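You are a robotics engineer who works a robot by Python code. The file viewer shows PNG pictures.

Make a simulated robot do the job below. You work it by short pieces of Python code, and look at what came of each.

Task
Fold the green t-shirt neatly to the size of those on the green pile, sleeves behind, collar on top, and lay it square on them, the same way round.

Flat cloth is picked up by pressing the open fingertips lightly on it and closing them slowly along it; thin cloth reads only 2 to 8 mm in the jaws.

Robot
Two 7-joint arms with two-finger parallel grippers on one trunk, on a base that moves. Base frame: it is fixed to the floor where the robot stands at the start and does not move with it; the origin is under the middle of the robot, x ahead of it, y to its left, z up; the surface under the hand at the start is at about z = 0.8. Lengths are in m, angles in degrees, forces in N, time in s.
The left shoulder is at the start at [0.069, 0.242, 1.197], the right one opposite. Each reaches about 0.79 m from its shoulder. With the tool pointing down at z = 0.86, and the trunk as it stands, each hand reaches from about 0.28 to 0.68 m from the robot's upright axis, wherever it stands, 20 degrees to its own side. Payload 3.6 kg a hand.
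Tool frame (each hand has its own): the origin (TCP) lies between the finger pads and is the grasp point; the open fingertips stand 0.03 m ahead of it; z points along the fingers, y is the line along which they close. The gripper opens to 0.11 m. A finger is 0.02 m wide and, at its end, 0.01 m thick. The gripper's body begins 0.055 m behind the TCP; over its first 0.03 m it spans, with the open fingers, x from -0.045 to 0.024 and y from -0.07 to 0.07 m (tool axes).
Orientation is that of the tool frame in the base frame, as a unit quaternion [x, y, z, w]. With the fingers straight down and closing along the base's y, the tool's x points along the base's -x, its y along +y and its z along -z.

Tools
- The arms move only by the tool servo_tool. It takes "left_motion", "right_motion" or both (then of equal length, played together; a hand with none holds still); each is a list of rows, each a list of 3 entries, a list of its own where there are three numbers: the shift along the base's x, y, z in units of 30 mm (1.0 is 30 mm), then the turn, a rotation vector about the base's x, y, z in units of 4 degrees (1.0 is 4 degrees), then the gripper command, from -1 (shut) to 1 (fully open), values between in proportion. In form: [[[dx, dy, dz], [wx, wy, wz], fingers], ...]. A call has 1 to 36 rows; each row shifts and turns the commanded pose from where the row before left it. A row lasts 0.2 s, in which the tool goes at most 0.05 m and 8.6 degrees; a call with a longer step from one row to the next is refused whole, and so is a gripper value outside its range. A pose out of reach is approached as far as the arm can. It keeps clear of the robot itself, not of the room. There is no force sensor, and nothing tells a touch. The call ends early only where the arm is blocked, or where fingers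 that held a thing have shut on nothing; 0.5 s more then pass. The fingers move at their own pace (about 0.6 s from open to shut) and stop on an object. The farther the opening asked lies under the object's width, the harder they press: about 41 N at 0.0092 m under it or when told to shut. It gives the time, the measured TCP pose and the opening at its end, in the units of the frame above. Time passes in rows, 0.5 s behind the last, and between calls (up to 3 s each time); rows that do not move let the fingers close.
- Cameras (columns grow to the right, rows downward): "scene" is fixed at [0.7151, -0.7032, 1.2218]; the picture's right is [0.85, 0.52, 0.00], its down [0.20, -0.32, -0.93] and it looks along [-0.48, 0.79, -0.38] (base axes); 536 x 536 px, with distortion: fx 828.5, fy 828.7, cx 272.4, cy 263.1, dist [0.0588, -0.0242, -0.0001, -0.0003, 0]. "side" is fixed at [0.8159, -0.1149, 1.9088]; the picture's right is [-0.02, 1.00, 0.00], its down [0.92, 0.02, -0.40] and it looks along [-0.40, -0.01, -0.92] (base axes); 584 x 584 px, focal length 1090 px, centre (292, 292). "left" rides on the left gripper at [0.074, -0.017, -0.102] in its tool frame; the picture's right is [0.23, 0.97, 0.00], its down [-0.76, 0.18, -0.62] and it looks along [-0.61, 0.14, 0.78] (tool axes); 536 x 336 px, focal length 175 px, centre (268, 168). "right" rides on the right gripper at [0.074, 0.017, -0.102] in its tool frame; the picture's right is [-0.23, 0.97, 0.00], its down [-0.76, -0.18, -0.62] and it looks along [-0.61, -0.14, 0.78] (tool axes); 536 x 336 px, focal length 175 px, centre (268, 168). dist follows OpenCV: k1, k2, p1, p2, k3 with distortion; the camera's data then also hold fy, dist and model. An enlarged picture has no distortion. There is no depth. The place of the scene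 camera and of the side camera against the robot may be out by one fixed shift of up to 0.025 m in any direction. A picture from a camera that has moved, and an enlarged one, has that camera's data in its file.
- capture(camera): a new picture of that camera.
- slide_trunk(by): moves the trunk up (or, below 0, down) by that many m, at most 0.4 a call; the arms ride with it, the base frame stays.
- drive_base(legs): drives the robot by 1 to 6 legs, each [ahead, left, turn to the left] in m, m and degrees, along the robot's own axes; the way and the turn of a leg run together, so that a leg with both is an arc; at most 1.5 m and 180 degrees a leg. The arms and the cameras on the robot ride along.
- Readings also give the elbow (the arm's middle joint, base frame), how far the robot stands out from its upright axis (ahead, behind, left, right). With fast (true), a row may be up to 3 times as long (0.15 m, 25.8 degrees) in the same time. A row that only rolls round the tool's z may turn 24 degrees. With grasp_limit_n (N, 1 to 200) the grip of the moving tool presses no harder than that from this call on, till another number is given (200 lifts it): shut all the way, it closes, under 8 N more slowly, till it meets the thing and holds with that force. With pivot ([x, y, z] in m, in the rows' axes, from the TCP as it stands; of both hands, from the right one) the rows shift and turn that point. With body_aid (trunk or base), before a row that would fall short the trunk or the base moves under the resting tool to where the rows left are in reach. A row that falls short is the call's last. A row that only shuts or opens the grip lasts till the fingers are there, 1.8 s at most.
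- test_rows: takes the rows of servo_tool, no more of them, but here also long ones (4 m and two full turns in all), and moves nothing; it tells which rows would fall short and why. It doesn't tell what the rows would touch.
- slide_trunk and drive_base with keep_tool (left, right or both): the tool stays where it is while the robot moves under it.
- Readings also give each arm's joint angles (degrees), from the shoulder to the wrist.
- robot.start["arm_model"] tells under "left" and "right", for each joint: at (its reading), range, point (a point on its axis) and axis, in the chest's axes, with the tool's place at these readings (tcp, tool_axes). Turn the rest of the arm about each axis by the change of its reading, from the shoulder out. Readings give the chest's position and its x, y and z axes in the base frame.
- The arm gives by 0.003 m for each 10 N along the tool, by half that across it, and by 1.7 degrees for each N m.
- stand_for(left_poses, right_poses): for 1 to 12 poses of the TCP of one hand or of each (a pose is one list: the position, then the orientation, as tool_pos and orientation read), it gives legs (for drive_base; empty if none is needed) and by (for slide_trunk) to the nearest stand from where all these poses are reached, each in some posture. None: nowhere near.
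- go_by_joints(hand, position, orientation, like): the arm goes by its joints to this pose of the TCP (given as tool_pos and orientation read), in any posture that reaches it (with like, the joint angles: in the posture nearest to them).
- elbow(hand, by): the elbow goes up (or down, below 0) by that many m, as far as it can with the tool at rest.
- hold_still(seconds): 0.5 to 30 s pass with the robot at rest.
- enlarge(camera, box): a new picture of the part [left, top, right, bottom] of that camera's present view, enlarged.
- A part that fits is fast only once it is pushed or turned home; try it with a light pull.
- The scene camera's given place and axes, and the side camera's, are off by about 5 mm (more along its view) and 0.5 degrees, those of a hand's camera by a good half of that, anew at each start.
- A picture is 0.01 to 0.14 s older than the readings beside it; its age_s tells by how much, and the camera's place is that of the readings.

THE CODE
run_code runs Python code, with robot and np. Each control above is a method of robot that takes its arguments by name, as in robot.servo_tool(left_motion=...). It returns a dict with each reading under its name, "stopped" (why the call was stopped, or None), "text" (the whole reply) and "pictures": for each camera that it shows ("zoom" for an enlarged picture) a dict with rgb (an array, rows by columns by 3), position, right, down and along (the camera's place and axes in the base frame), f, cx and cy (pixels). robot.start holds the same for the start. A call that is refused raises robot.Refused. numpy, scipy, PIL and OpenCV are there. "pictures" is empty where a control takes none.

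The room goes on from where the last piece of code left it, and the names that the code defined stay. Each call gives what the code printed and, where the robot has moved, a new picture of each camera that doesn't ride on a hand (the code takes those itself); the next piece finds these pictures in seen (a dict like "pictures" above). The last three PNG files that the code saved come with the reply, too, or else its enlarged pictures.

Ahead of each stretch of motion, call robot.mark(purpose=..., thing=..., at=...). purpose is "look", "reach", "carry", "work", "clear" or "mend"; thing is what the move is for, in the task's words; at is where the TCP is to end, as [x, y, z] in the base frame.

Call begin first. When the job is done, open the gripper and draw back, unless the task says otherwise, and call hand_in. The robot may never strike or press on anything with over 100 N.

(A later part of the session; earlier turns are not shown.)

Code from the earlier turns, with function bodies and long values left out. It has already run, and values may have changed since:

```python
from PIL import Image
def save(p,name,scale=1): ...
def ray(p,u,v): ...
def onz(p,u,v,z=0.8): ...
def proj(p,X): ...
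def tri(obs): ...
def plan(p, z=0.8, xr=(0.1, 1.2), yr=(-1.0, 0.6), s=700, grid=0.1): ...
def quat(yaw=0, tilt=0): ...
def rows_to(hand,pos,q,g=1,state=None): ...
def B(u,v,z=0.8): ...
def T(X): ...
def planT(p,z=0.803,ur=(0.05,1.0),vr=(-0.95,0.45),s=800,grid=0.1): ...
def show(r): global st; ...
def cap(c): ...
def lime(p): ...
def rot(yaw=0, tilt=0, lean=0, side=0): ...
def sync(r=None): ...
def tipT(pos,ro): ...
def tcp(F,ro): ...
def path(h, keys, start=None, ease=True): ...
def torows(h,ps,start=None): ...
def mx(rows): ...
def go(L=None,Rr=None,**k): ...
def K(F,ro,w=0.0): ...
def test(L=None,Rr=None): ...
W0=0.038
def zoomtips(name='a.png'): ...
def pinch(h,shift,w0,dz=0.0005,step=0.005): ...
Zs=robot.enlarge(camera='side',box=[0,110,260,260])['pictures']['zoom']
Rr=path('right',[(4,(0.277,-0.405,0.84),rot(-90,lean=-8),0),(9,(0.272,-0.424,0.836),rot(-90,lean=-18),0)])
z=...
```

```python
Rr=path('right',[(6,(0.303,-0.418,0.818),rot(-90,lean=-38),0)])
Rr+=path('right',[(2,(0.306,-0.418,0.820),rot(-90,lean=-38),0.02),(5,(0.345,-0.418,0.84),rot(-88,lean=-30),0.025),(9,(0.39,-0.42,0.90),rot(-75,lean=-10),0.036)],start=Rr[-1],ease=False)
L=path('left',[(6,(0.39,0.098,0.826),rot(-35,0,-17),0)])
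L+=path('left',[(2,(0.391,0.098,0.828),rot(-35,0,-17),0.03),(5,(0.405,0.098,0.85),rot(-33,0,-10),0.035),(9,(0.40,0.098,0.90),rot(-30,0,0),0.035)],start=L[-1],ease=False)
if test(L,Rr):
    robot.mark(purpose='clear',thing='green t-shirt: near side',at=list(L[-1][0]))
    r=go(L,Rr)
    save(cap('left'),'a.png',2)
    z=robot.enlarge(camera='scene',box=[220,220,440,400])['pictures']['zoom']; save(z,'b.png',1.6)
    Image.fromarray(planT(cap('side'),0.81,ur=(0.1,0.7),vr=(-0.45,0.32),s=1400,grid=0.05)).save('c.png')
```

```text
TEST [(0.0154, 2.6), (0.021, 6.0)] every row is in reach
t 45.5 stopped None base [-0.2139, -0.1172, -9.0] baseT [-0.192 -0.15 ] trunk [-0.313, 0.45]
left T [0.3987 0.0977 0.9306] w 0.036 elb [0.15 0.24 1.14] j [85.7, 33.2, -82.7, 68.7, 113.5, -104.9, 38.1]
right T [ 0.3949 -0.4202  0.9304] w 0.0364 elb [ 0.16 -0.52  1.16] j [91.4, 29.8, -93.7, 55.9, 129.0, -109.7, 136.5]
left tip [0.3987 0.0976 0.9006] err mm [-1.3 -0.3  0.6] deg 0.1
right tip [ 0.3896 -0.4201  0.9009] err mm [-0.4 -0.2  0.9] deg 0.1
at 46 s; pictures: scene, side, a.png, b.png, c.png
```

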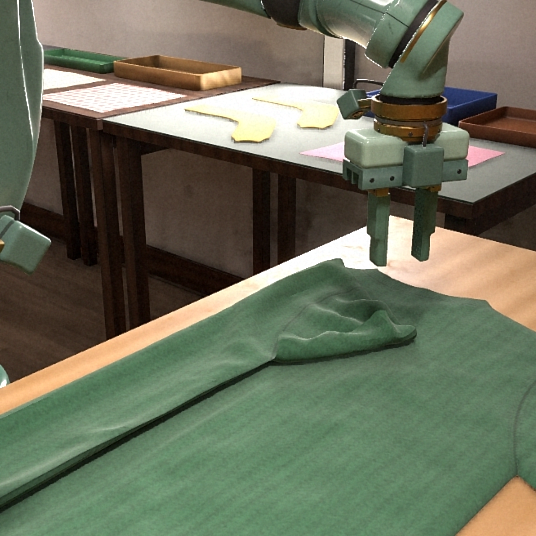

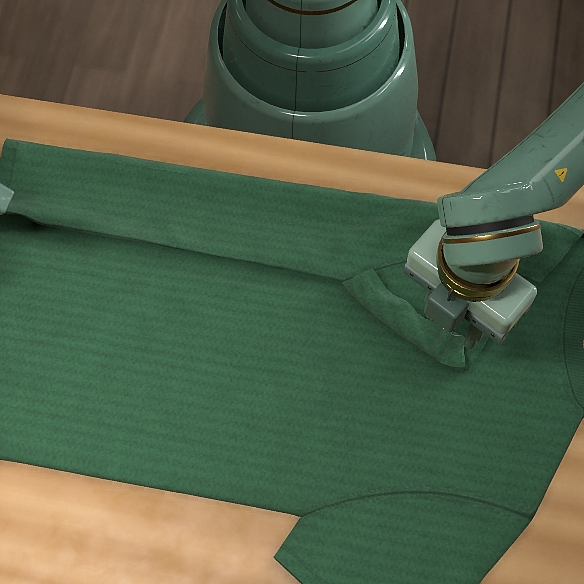

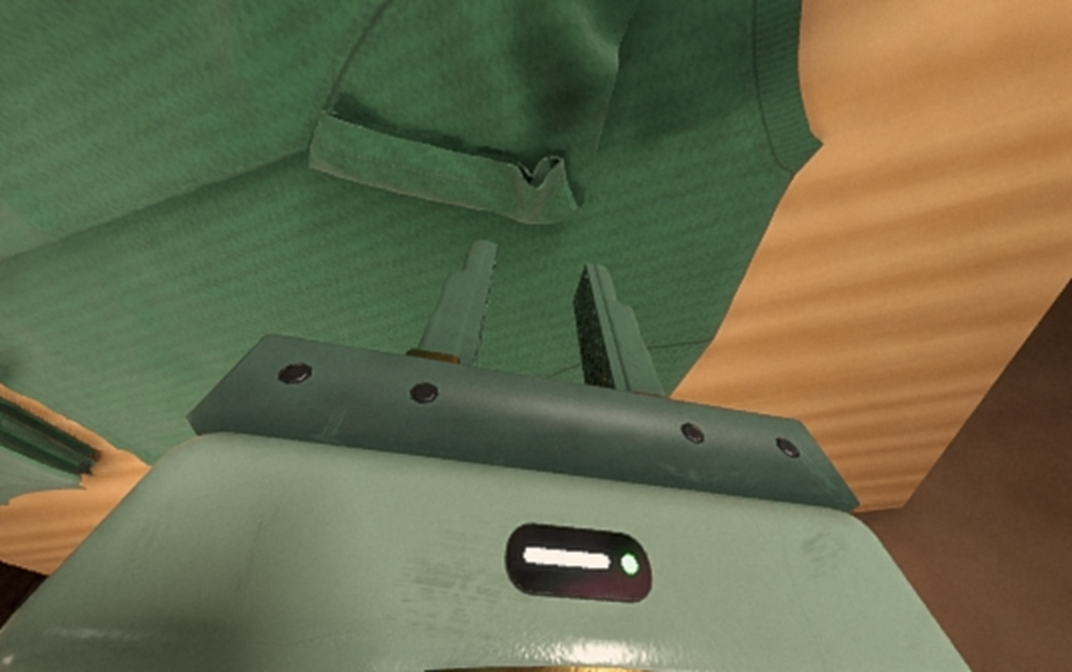

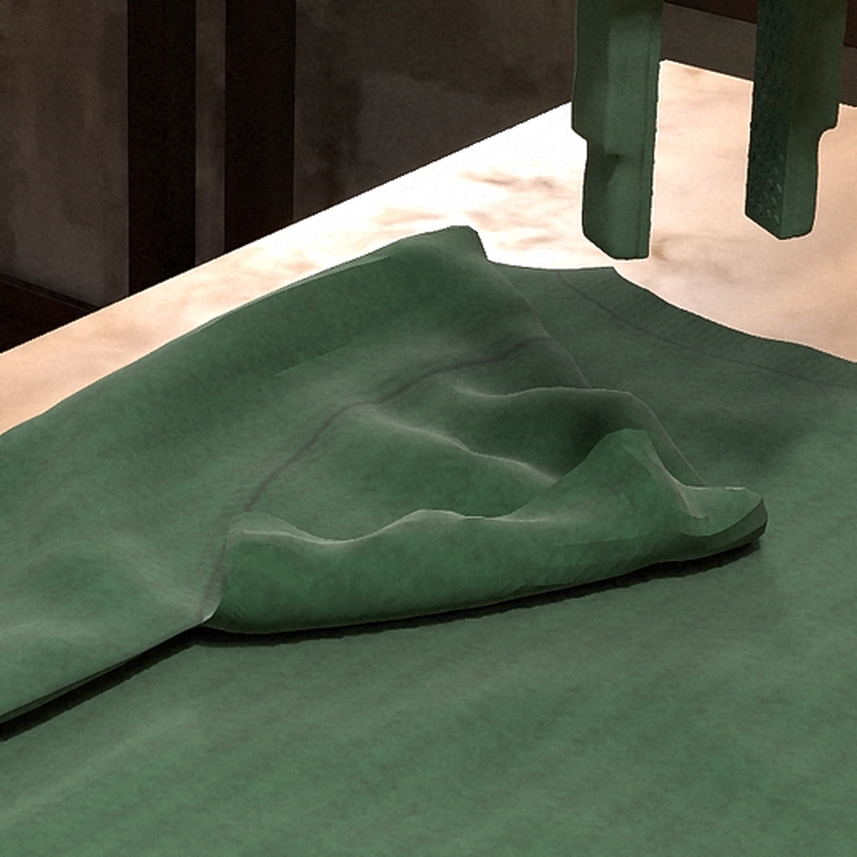

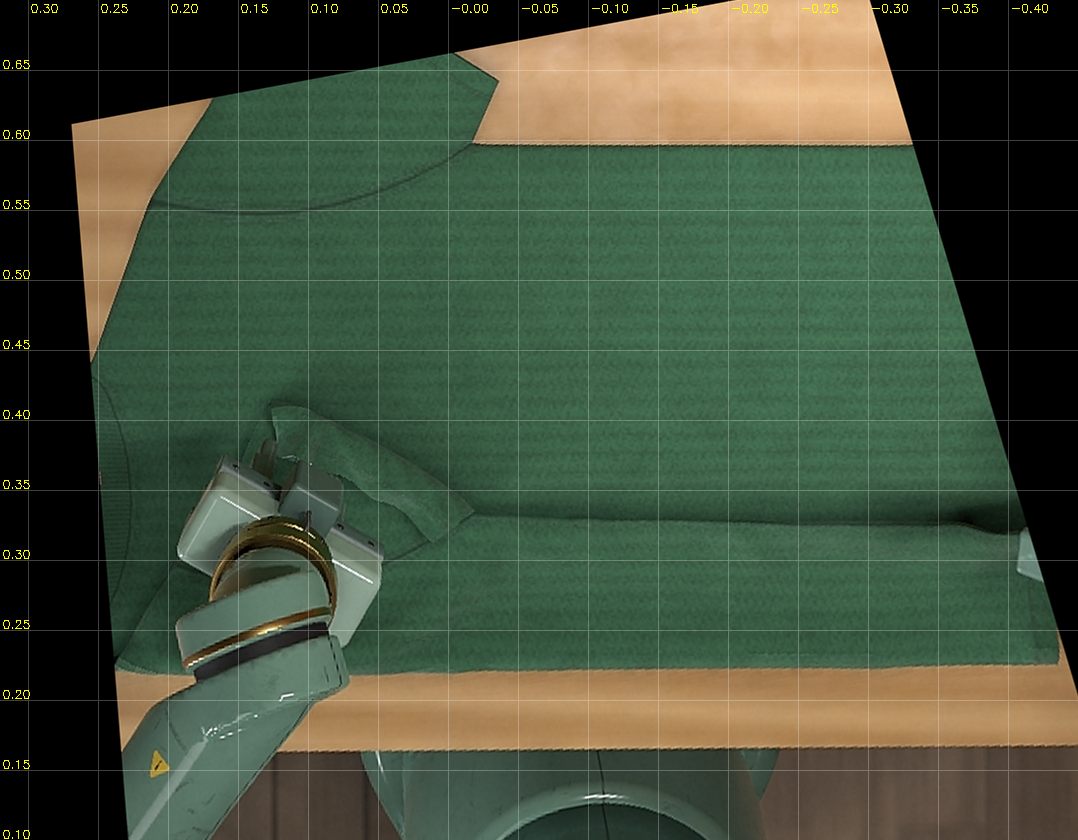

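```python
nn=np.array([0.86,-0.51,0]); c0=np.array([0.329,0.072,0.8115])
L=path('left',[(4,c0+[0.008,0.004,0.03],rot(-30,8),0.06),(7,c0,rot(-30,12),0.06)])
L+=path('left',[(8,c0+0.10*nn+[0,0,-0.001],rot(-30,5),0.06),(12,c0+0.135*nn+[0,0,0.03],rot(-25,12),0.05)],start=L[-1])
if test(L):
    robot.mark(purpose='mend',thing='green t-shirt: smooth the near cuff',at=list(L[-1][0]))
    r=go(L)
    save(cap('left'),'a.png',2)
    z=robot.enlarge(camera='scene',box=[220,220,480,440])['pictures']['zoom']; save(z,'b.png',1.6)
    Image.fromarray(planT(cap('side'),0.81,ur=(0.1,0.7),vr=(-0.45,0.32),s=1400,grid=0.05)).save('c.png')
```

```text
TEST [(0.0308, 2.9)] every row is in reach
t 49.6 stopped None base [-0.2139, -0.1172, -9.0] baseT [-0.192 -0.15 ] trunk [-0.313, 0.45]
left T [0.4383 0.0049 0.872 ] w 0.0511 elb [0.16 0.18 1.1 ] j [78.1, 20.8, -79.5, 59.8, 94.5, -85.4, 38.2]
right T [ 0.3948 -0.4204  0.9304] w 0.0364 elb [ 0.16 -0.52  1.16] j [91.4, 29.8, -93.7, 55.8, 129.1, -109.7, 136.5]
left tip [0.4439 0.0023 0.8426] err mm [-1.1 -0.8  1.2] deg 0.3
right tip [ 0.3896 -0.4203  0.9009] err mm [-0.4 -0.4  0.9] deg 0.1
at 50 s; pictures: scene, side, a.png, b.png, c.png
```

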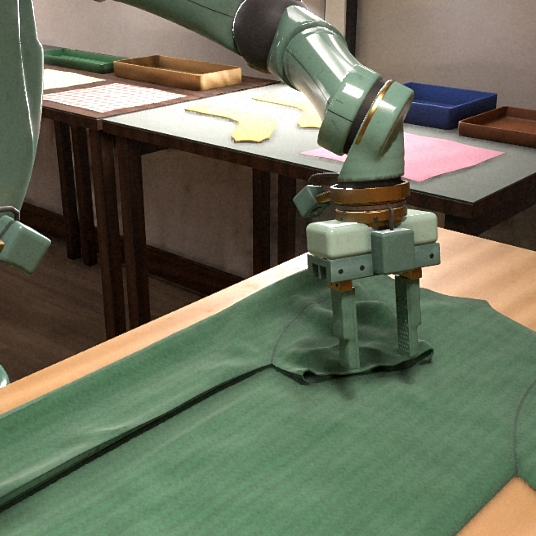

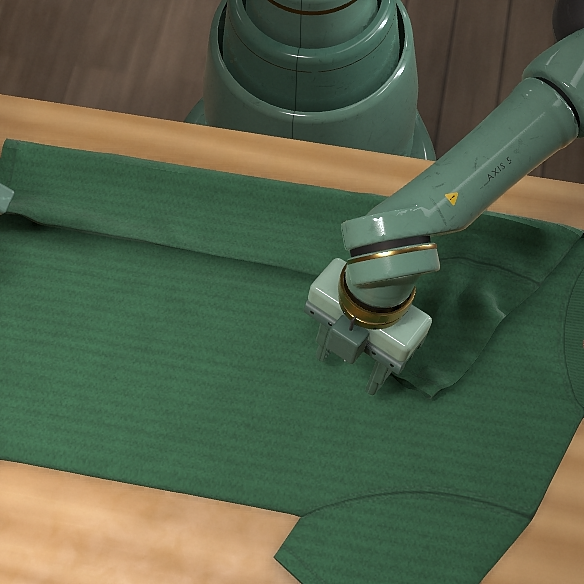

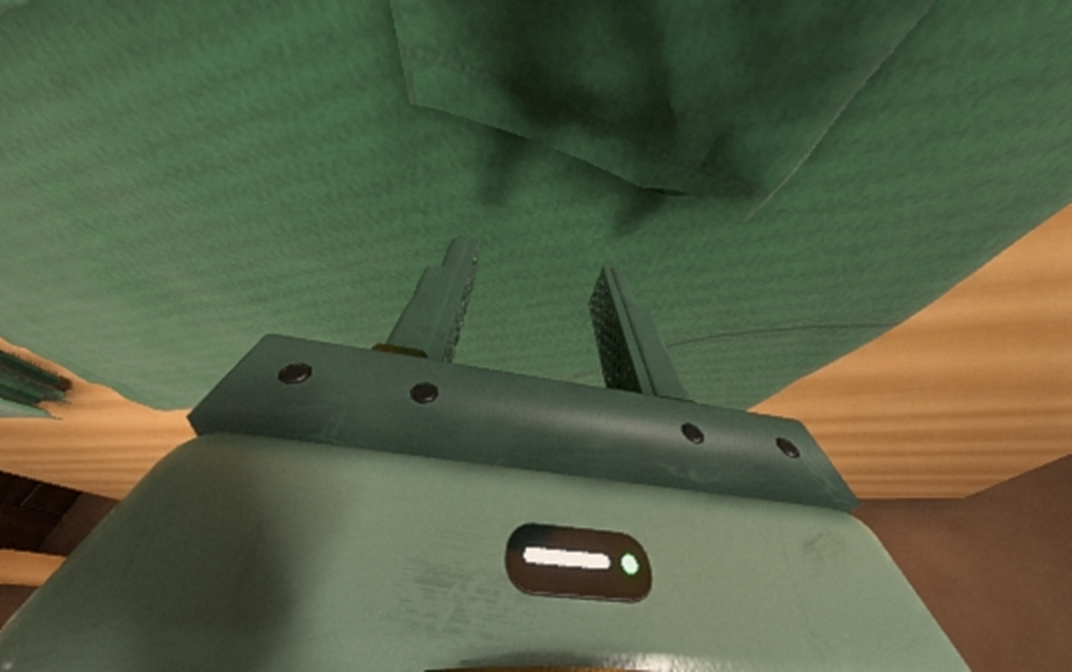

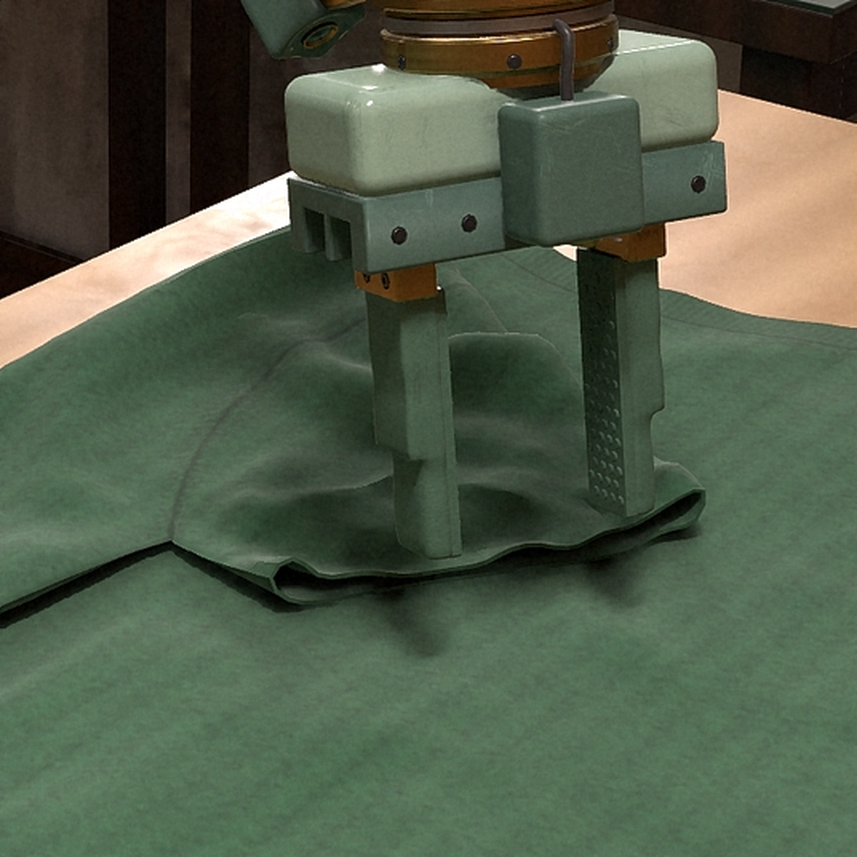

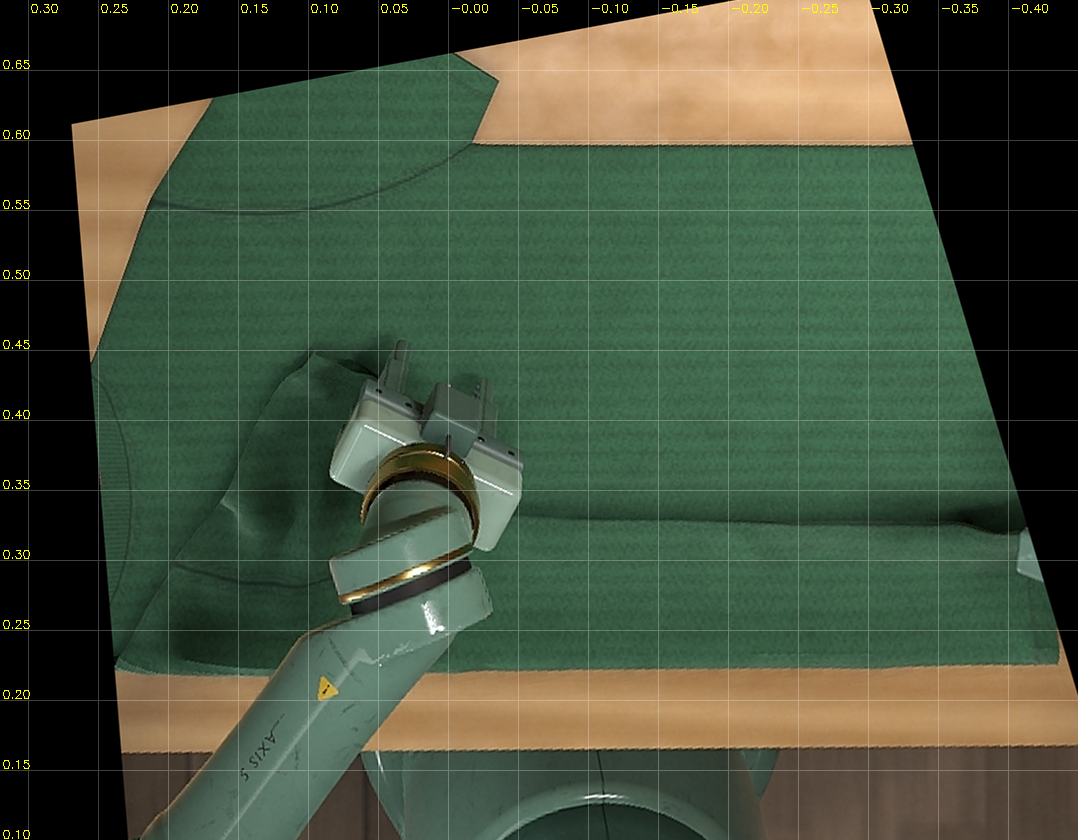

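```python
du=0.185
def Ko(F,ro,w=0.0): return K((F[0]-du,F[1],F[2]),ro,w)
f=0.488
for tl in [22,28]:
  for yw in [-90]:
    L=[Ko((0.70,0.075,0.83),rot(-32,tl)),Ko((0.70,0.075,0.80),rot(-32,tl)),Ko((f+0.12,0.075,0.91),rot(-18,0,25)),Ko((f,0.075,0.985),rot(0,0,30)),Ko((f-0.08,0.075,0.92),rot(15,0,30)),Ko((f-0.165,0.075,0.826),rot(32,0,25))]
    Rr=[Ko((0.58,-0.415,0.83),rot(yw)),Ko((0.58,-0.415,0.80),rot(yw)),Ko((f+0.04,-0.415,0.85),rot(yw)),Ko((f,-0.415,0.87),rot(yw)),Ko((f-0.03,-0.415,0.84),rot(yw,lean=15)),Ko((f-0.05,-0.415,0.82),rot(yw,lean=35))]
    test(L,Rr)
pl=cap('left');pr=cap('right')
Image.fromarray(np.hstack([planT(pr,0.803,ur=(0.15,0.7),vr=(-0.6,-0.25),s=1500,grid=0.05)])).save('a.png')
```

```text
TEST [(0.1451, 18.7), (0.0721, 20.0)] left hand would fall short: row 6 (row 6: joint 4 at its end (1 is at the shoulder); short by 0.073 m and 10.0 degrees; the last pose is in reach with the trunk moved by 0.05 m; with body_aid the robot looks for a place from which the rows are in reach)
right hand would fall short: row 5, 6 (row 5: joint 7 at its end (1 is at the shoulder); short by 0.019 m and 6.0 degrees; another posture of the arm reaches the last pose; with body_aid the robot looks for a place from which the rows are in reach)
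TEST [(0.1446, 18.7), (0.0721, 20.0)] left hand would fall short: row 6 (row 6: joint 4 at its end (1 is at the shoulder); short by 0.073 m and 10.0 degrees; the last pose is in reach with the trunk moved by 0.05 m; with body_aid the robot looks for a place from which the rows are in reach)
right hand would fall short: row 5, 6 (row 5: joint 7 at its end (1 is at the shoulder); short by 0.019 m and 6.0 degrees; another posture of the arm reaches the last pose; with body_aid the robot looks for a place from which the rows are in reach)
at 50 s; pictures: scene, side, a.png
```

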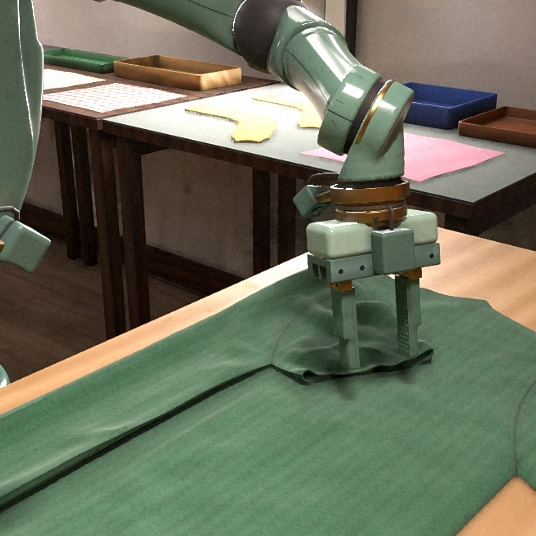

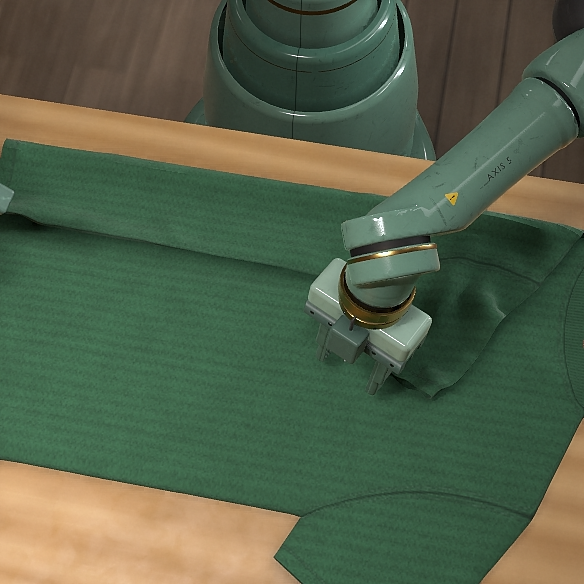

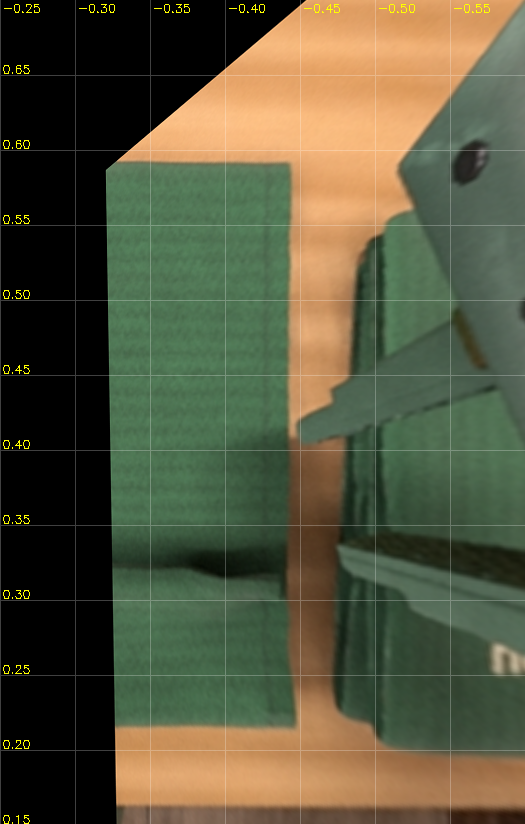

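```python
du=0.175
for tl,le,yw in [(26,14,-80),(26,18,-70)]:
    L=[Ko((0.705,0.075,0.83),rot(-32,tl)),Ko((0.705,0.075,0.80),rot(-32,tl)),Ko((f+0.12,0.075,0.91),rot(-18,0,20)),Ko((f,0.075,0.985),rot(0,0,20)),Ko((f-0.08,0.075,0.92),rot(15,0,le)),Ko((f-0.17,0.075,0.826),rot(32,0,le))]
    Rr=[Ko((0.58,-0.425,0.83),rot(-90)),Ko((0.58,-0.425,0.80),rot(-90)),Ko((f+0.04,-0.425,0.85),rot(-90)),Ko((f,-0.425,0.87),rot(-85)),Ko((f-0.03,-0.425,0.84),rot(yw,lean=12)),Ko((f-0.06,-0.425,0.82),rot(yw,lean=25))]
    test(L,Rr)
```

```text
TEST [(0.1472, 18.0), (0.0721, 18.0)] left hand would fall short: row 2 (row 2: the arm is stretched; short by 0.005 m and 0.0 degrees; another posture of the arm reaches the last pose; with body_aid the robot looks for a place from which the rows are in reach)
TEST [(0.1472, 18.0), (0.0721, 19.2)] left hand would fall short: row 2 (row 2: the arm is stretched; short by 0.005 m and 0.0 degrees; another posture of the arm reaches the last pose; with body_aid the robot looks for a place from which the rows are in reach)
at 50 s; pictures: scene, side
```

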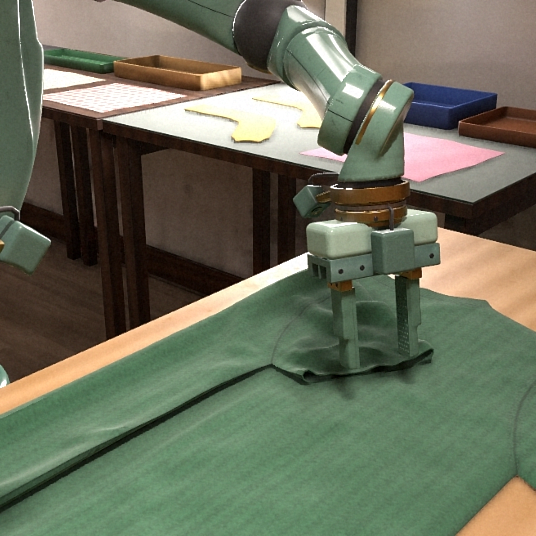

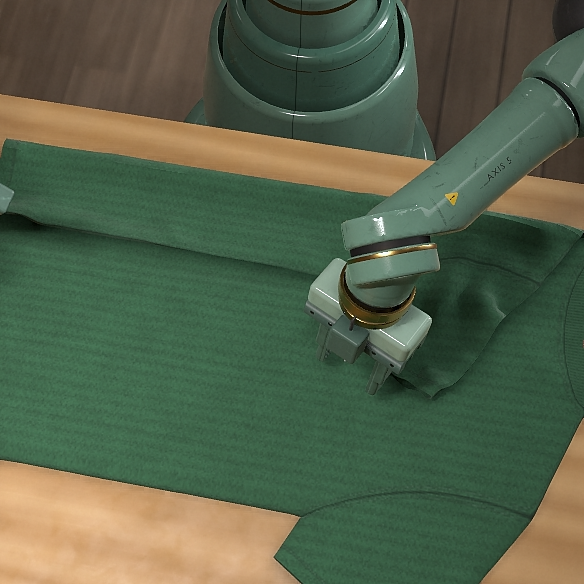

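```python
robot.mark(purpose='reach',thing='green t-shirt: far sleeve and hem corner',at=list(B(0.625,0.005,0.872)))
r=robot.drive_base(legs=[[0.187,0,0]]); show(r); sync()
P5={c:cap(c) for c in ['left','right']}
save(P5['left'],'a.png',2)
Image.fromarray(np.hstack([planT(P5['left'],ur=(0.5,0.78),vr=(-0.08,0.2),s=2000,grid=0.02),planT(P5['right'],ur=(0.42,0.70),vr=(-0.56,-0.28),s=2000,grid=0.02)])).save('c.png')
```

```text
t 52.8 stopped None base [-0.032, -0.1504, -8.9] baseT [-0.008 -0.154] trunk [-0.312, 0.451]
left T [0.622  0.0053 0.8711] w 0.0511 elb [0.34 0.18 1.1 ] j [78.1, 20.8, -79.5, 59.8, 94.5, -85.4, 38.2]
right T [ 0.579  -0.4201  0.9293] w 0.0364 elb [ 0.34 -0.52  1.16] j [91.4, 29.8, -93.7, 55.8, 129.1, -109.7, 136.5]
Traceback (most recent call last):
  File "code34", line 6, in <module>
    Image.fromarray(np.hstack([planT(P5['left'],ur=(0.5,0.78),vr=(-0.08,0.2),s=2000,grid=0.02),planT(P5['right'],ur=(0.42,0.70),vr=(-0.56,-0.28),s=2000,grid=0.02)])).save('c.png')
                    ~~~~~~~~~^^^^^^^^^^^^^^^^^^^^^^^^^^^^^^^^^^^^^^^^^^^^^^^^^^^^^^^^^^^^^^^^^^^^^^^^^^^^^^^^^^^^^^^^^^^^^^^^^^^^^^^^^^^^^^^^^^^^^^^^^^^^^^^^^^^^^^^
ValueError: all the input array dimensions except for the concatenation axis must match exactly, but along dimension 0, the array at index 0 has size 560 and the array at index 1 has size 559
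at 53 s; pictures: scene, side, a.png
```

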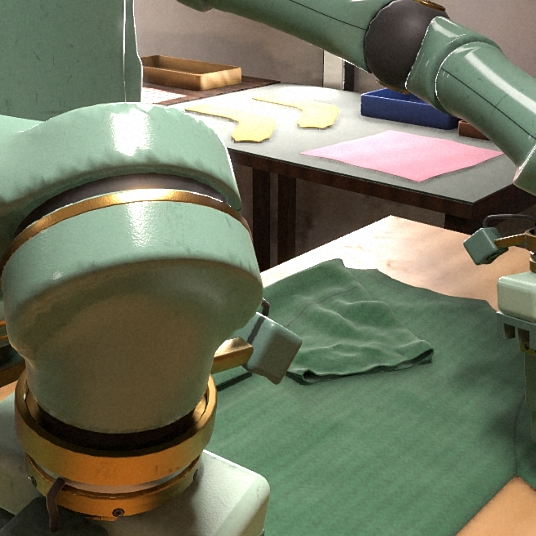

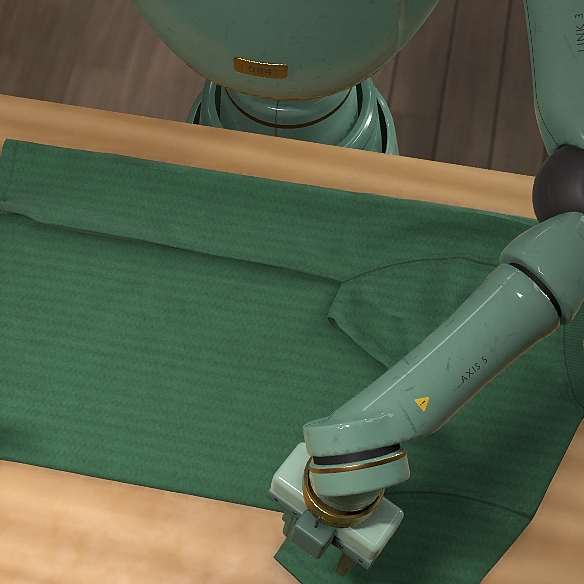

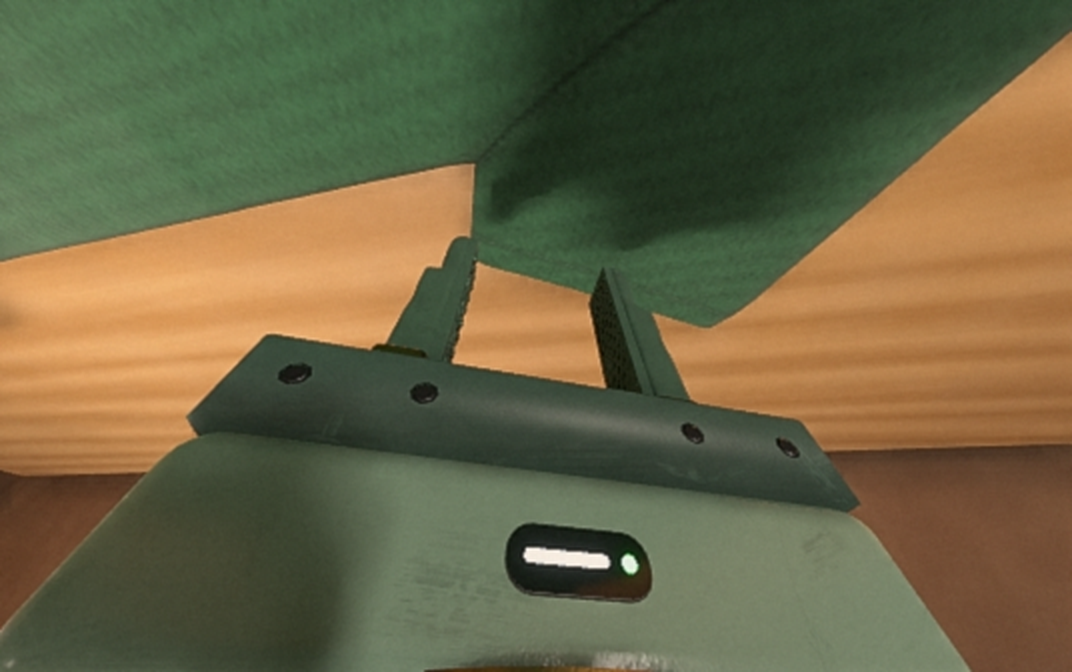

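```python
def hs(ims):
    h=min(i.shape[0] for i in ims); return np.hstack([i[:h] for i in ims])
Image.fromarray(hs([planT(P5['left'],0.804,ur=(0.5,0.78),vr=(-0.08,0.2),s=2000,grid=0.02),planT(P5['right'],0.804,ur=(0.42,0.70),vr=(-0.56,-0.28),s=2000,grid=0.02)])).save('c.png')
for n,(u,v) in dict(top=(710,327),low=(473,259),ap=(476,163)).items(): print(n,T(onz(P5['left'],u/2,v/2,0.804)).round(4))
```

```text
top [0.7153 0.0941 0.804 ]
low [ 0.6376 -0.0369  0.804 ]
ap [ 0.5895 -0.0177  0.804 ]
at 53 s; pictures: c.png
```

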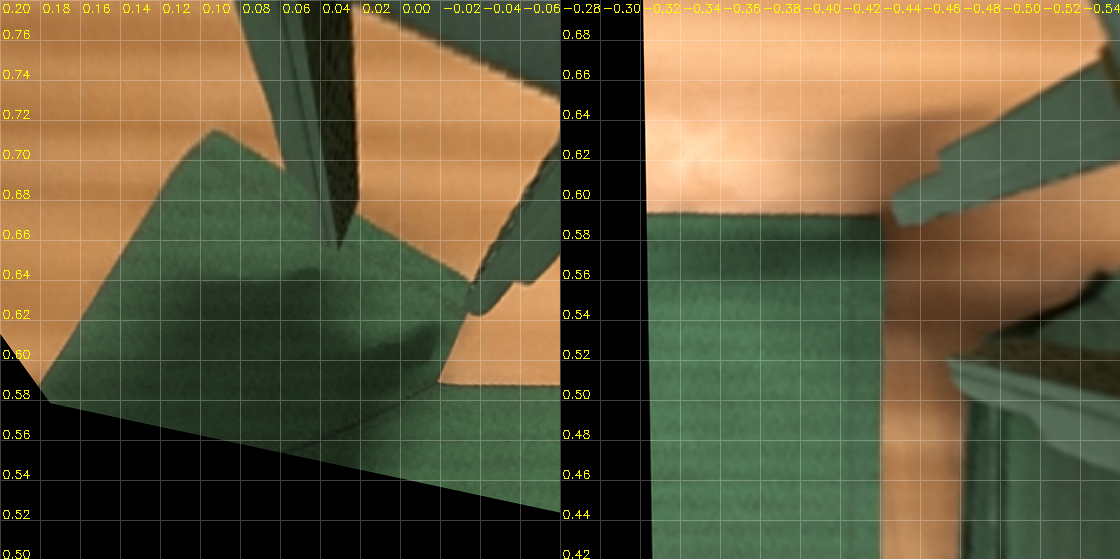

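```python
FL=np.array([0.690,0.075,0.8025]); FR=np.array([0.574,-0.427,0.8005])
L=path('left',[(6,FL+[-0.004,-0.003,0.018],rot(-31,22),W0),(10,FL,rot(-31,22),W0)])
Rr=path('right',[(6,FR+[0,0,0.02],rot(-90),0.029),(10,FR,rot(-90),0.029)])
if test(L,Rr):
    robot.mark(purpose='reach',thing='green t-shirt: far sleeve and hem corner',at=list(L[-1][0]))
    r=go(L,Rr); zoomtips()
```

```text
TEST [(0.0227, 2.9), (0.0182, 4.6)] every row is in reach
t 55.2 stopped None base [-0.0323, -0.1504, -8.9] baseT [-0.008 -0.154] trunk [-0.312, 0.451]
left T [0.6796 0.0806 0.8334] w 0.0371 elb [0.34 0.16 1.08] j [74.0, 17.6, -70.1, 33.6, 93.1, -66.5, -1.4]
right T [ 0.5722 -0.4268  0.8327] w 0.0274 elb [ 0.32 -0.54  1.12] j [81.4, 33.9, -94.5, 62.9, 108.2, -85.0, 145.2]
left tip [0.6892 0.0747 0.8056] err mm [-0.8 -0.2  3.1] deg 0.2
right tip [ 0.5723 -0.4269  0.8027] err mm [-1.8  0.2  2.2] deg 0.3
at 55 s; pictures: scene, side, a.png
```

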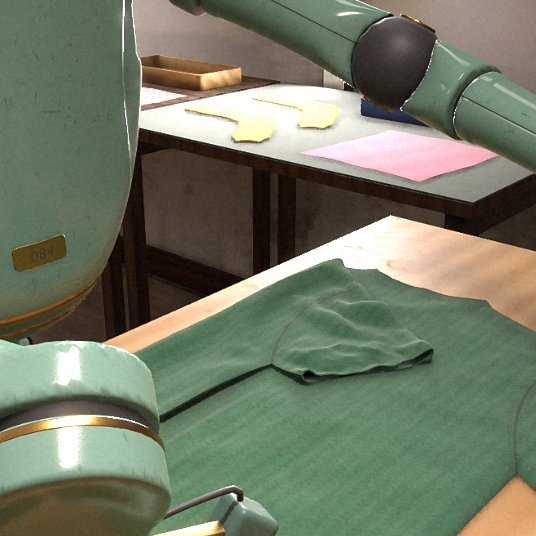

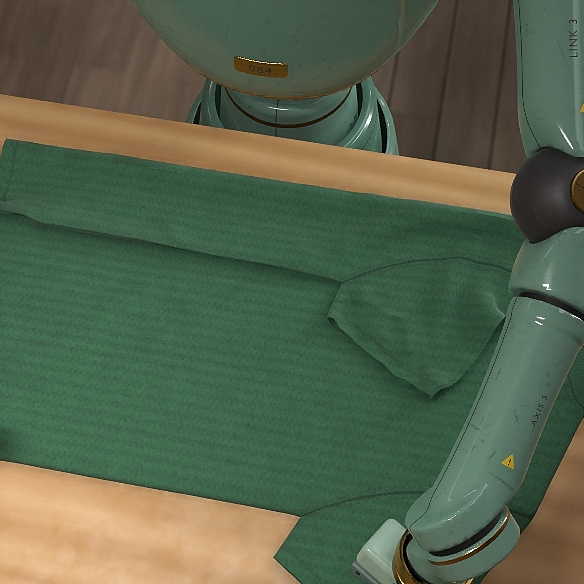

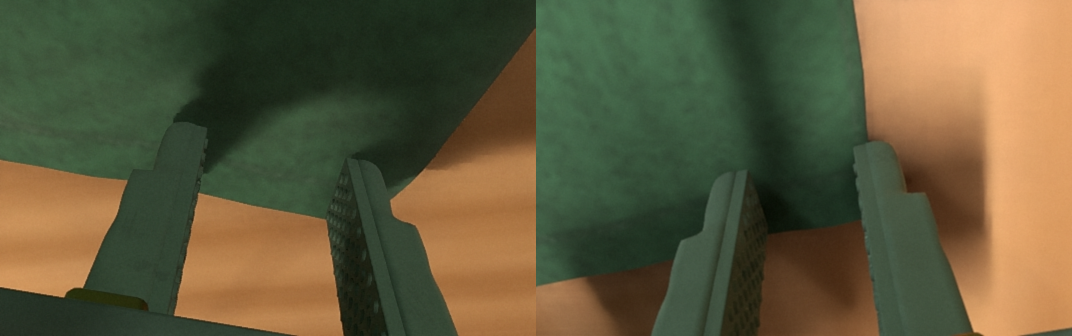

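```python
L=pinch('left',np.array([-0.51,-0.86])*0.005,W0); Rr=pinch('right',np.array([-0.011,0]),0.029,step=0.004)
n=max(len(L),len(Rr))
while len(L)<n: L.append(L[-1])
while len(Rr)<n: Rr.append(Rr[-1])
robot.mark(purpose='reach',thing='green t-shirt: far sleeve and hem corner',at=list(L[-1][0]))
r=go(L,Rr); zoomtips()
Image.fromarray(planT(cap('side'),0.806,ur=(0.1,0.7),vr=(-0.45,0.32),s=1400,grid=0.05)).save('c.png')
```

```text
t 56.7 stopped None base [-0.0323, -0.1504, -8.9] baseT [-0.008 -0.154] trunk [-0.312, 0.451]
left T [0.6777 0.0769 0.8333] w 0.0043 elb [0.34 0.17 1.08] j [73.6, 18.4, -70.6, 36.2, 92.0, -66.4, 0.9]
right T [ 0.562  -0.4264  0.8331] w 0.005 elb [ 0.32 -0.55  1.12] j [81.5, 36.0, -95.0, 67.4, 107.2, -84.6, 147.5]
left tip [0.6875 0.0712 0.8055] err mm [-0.1  0.5  2.5] deg 0.3
right tip [ 0.5622 -0.4265  0.8031] err mm [-1.   0.6  2.1] deg 0.4
at 57 s; pictures: scene, side, a.png, c.png
```

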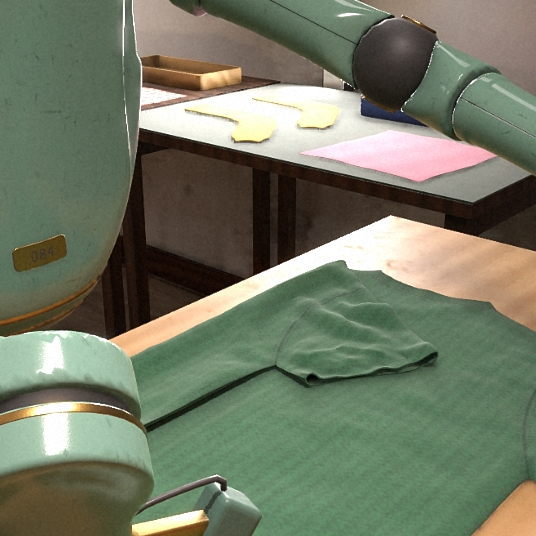

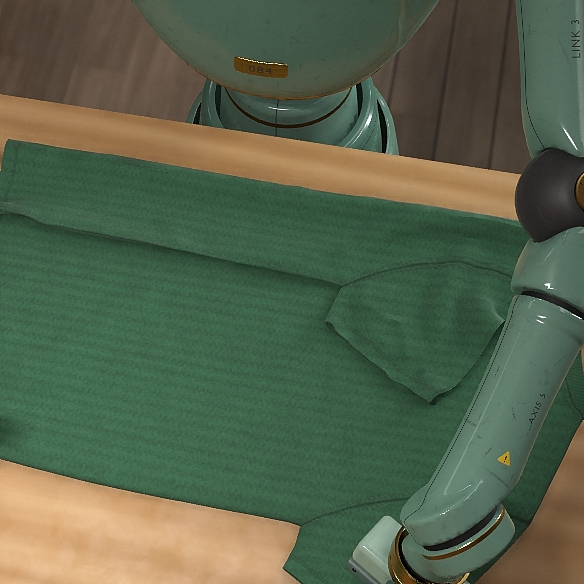

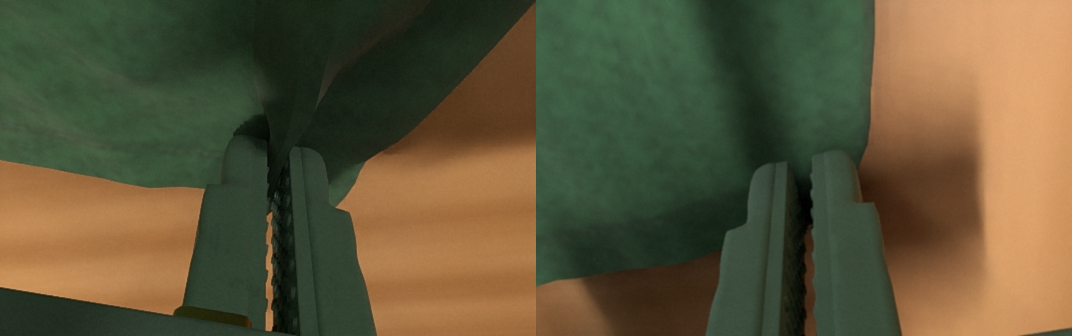

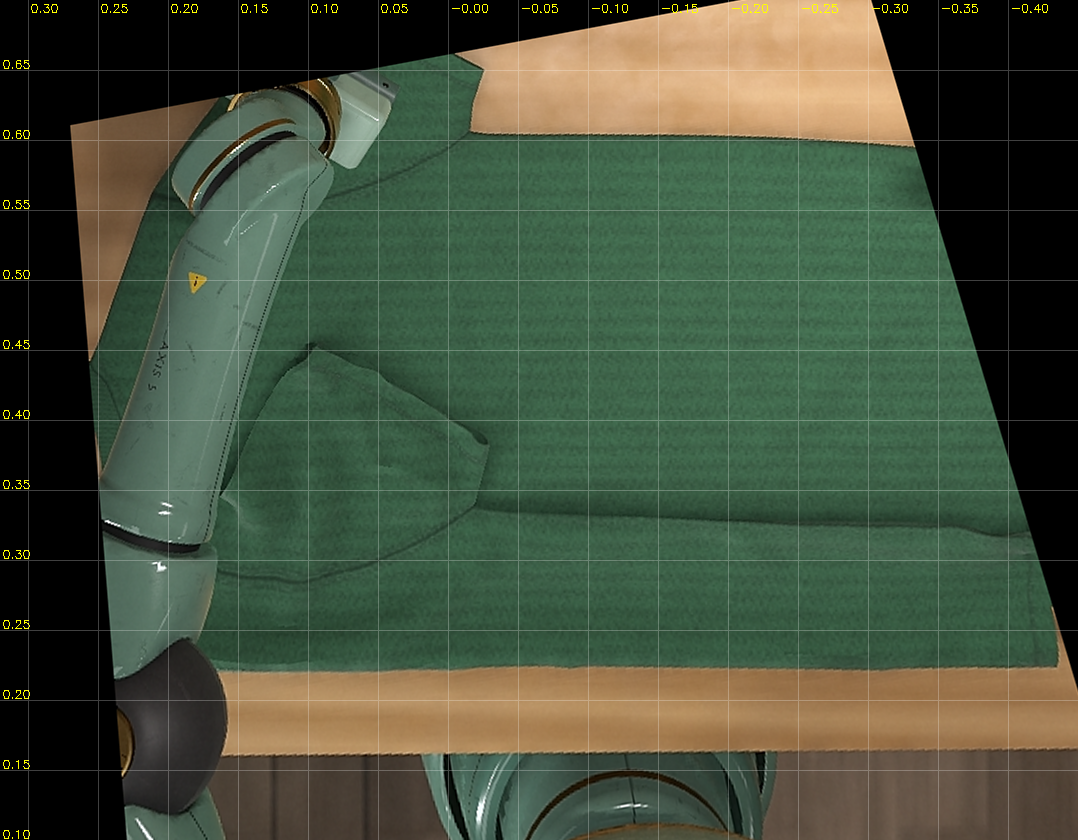

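```python
vl=0.074; vr=-0.427; z0=0.805
L=path('left',[(4,(0.625,vl,z0+0.082),rot(-22,0,20),0),(8,(0.55,vl,z0+0.145),rot(-10,0,21),0),(11,(0.486,vl,z0+0.168),rot(0,0,22),0),(15,(0.422,vl,z0+0.112),rot(14,0,22),0),(21,(0.352,vl,z0+0.036),rot(30,0,22),0)])
Rr=path('right',[(4,(0.540,vr,z0+0.032),rot(-90),0),(8,(0.511,vr,z0+0.052),rot(-88),0),(11,(0.489,vr,z0+0.058),rot(-86,lean=5),0),(15,(0.472,vr,z0+0.042),rot(-82,lean=14),0),(21,(0.457,vr,z0+0.021),rot(-80,lean=27),0)])
if test(L,Rr):
    robot.mark(purpose='work',thing='green t-shirt: fold the far side in',at=list(L[-1][0]))
    r=go(L,Rr)
    P4={c:cap(c) for c in ['left','right','side']}
    save(P4['left'],'a.png',2); save(P4['right'],'b.png',2)
    Image.fromarray(planT(P4['side'],0.81,ur=(0.1,0.7),vr=(-0.45,0.32),s=1400,grid=0.05)).save('c.png')
```

```text
TEST [(0.037, 5.3), (0.0138, 3.8)] every row is in reach
t 61.7 stopped None base [-0.0323, -0.1504, -8.9] baseT [-0.008 -0.154] trunk [-0.312, 0.451]
left T [0.3397 0.0745 0.8695] w 0.0043 elb [0.2  0.35 1.1 ] j [64.3, 61.1, -92.4, 140.4, 61.9, -96.3, 144.2]
right T [ 0.4424 -0.4267  0.8536] w 0.0047 elb [ 0.2  -0.66  1.11] j [67.0, 63.0, -89.4, 121.3, 58.1, -75.6, 172.8]
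left tip [0.351  0.0745 0.8417] err mm [-1.1  0.5  0.7] deg 0.2
right tip [ 0.456  -0.4267  0.8269] err mm [-1.   0.3  0.9] deg 0.2
at 62 s; pictures: scene, side, a.png, b.png, c.png
```

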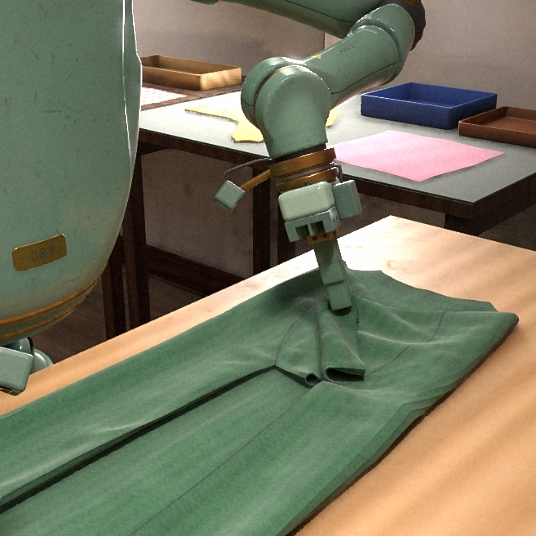

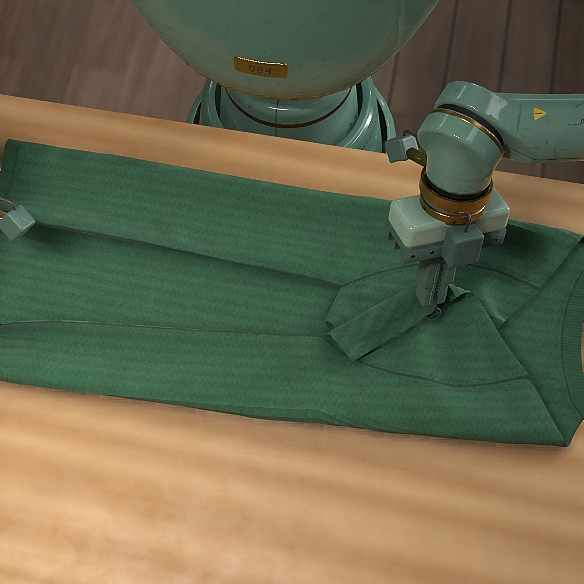

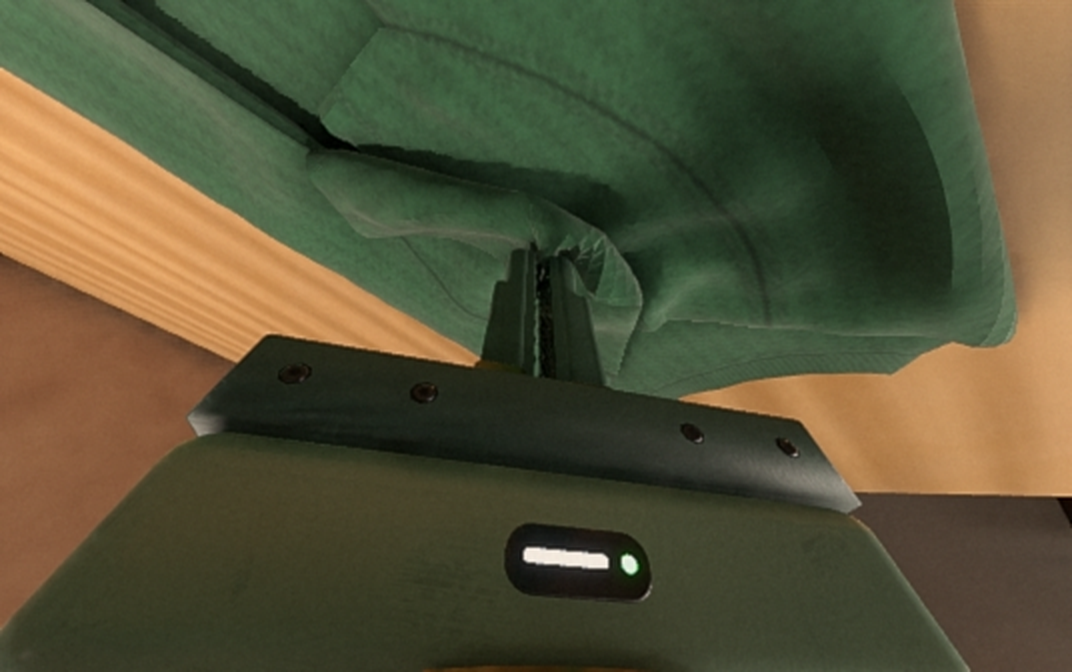

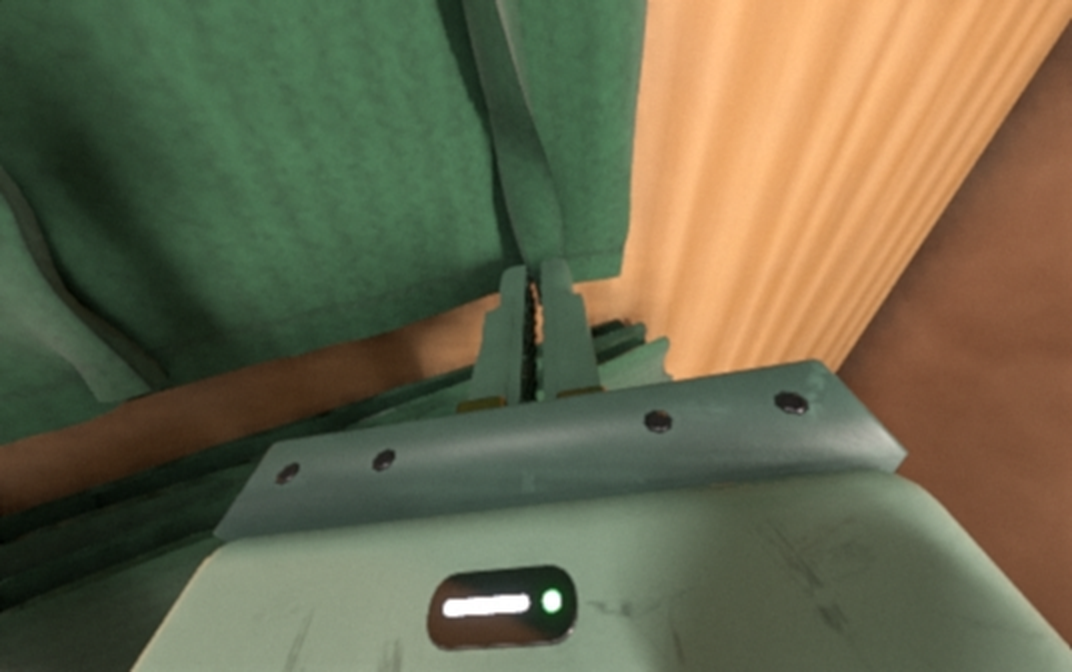

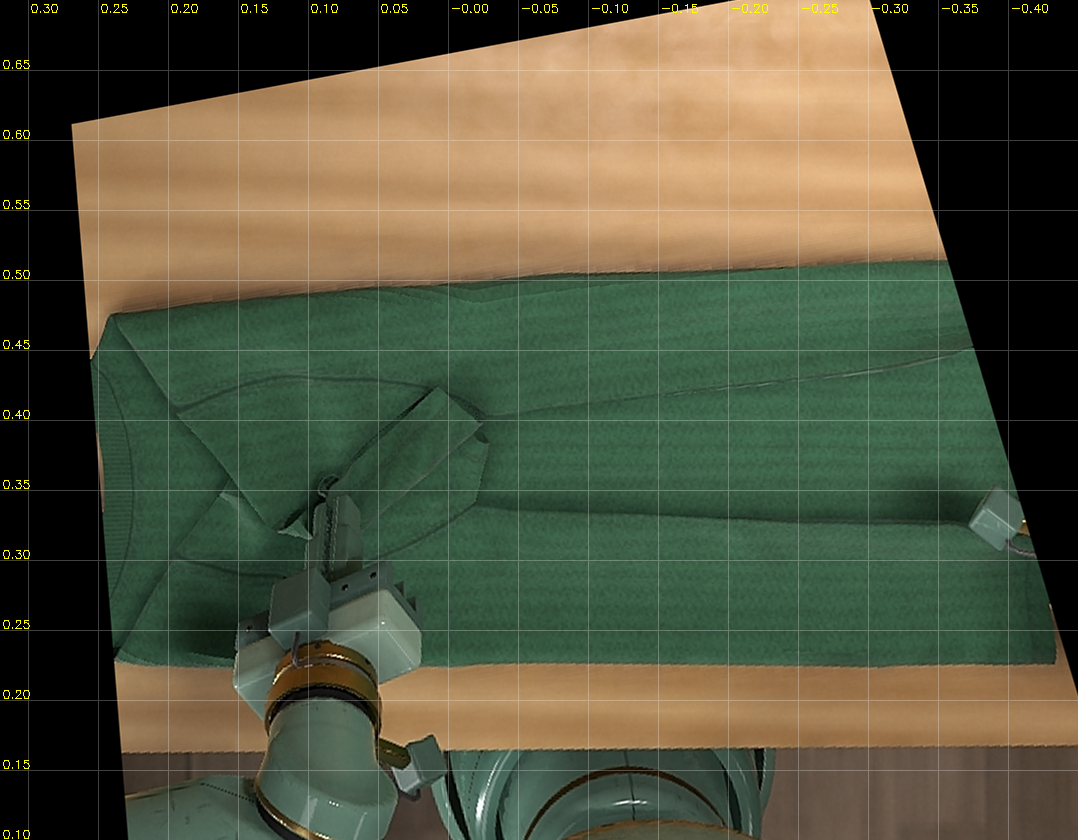

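```python
Rr=path('right',[(3,(0.436,vr,z0+0.024),rot(-74,lean=24),0),(7,(0.411,vr,z0+0.017),rot(-68,lean=22),0)])
if test(None,Rr):
    robot.mark(purpose='work',thing='green t-shirt: straighten the far fold',at=list(Rr[-1][0]))
    r=go(None,Rr)
    P4={c:cap(c) for c in ['right','side']}
    save(P4['right'],'b.png',2)
    Image.fromarray(planT(P4['side'],0.81,ur=(0.15,0.6),vr=(-0.45,0.32),s=1400,grid=0.05)).save('c.png')
    Image.fromarray(planT(P4['right'],0.808,ur=(0.2,0.56),vr=(-0.52,-0.28),s=2000,grid=0.02)).save('a.png')
```

```text
TEST [(0.0096, 3.0)] every row is in reach
t 63.3 stopped None base [-0.0323, -0.1504, -8.9] baseT [-0.008 -0.154] trunk [-0.312, 0.451]
left T [0.3397 0.0745 0.8697] w 0.0043 elb [0.2  0.35 1.1 ] j [64.3, 61.2, -92.4, 140.4, 62.0, -96.3, 144.1]
right T [ 0.3987 -0.4264  0.851 ] w 0.0047 elb [ 0.19 -0.67  1.12] j [66.9, 66.3, -91.6, 127.3, 61.7, -78.5, 163.0]
left tip [0.351  0.0745 0.8419] err mm [-1.1  0.5  0.9] deg 0.2
right tip [ 0.41   -0.4264  0.8232] err mm [-1.1  0.6  1.2] deg 0.2
at 63 s; pictures: scene, side, b.png, c.png, a.png
```

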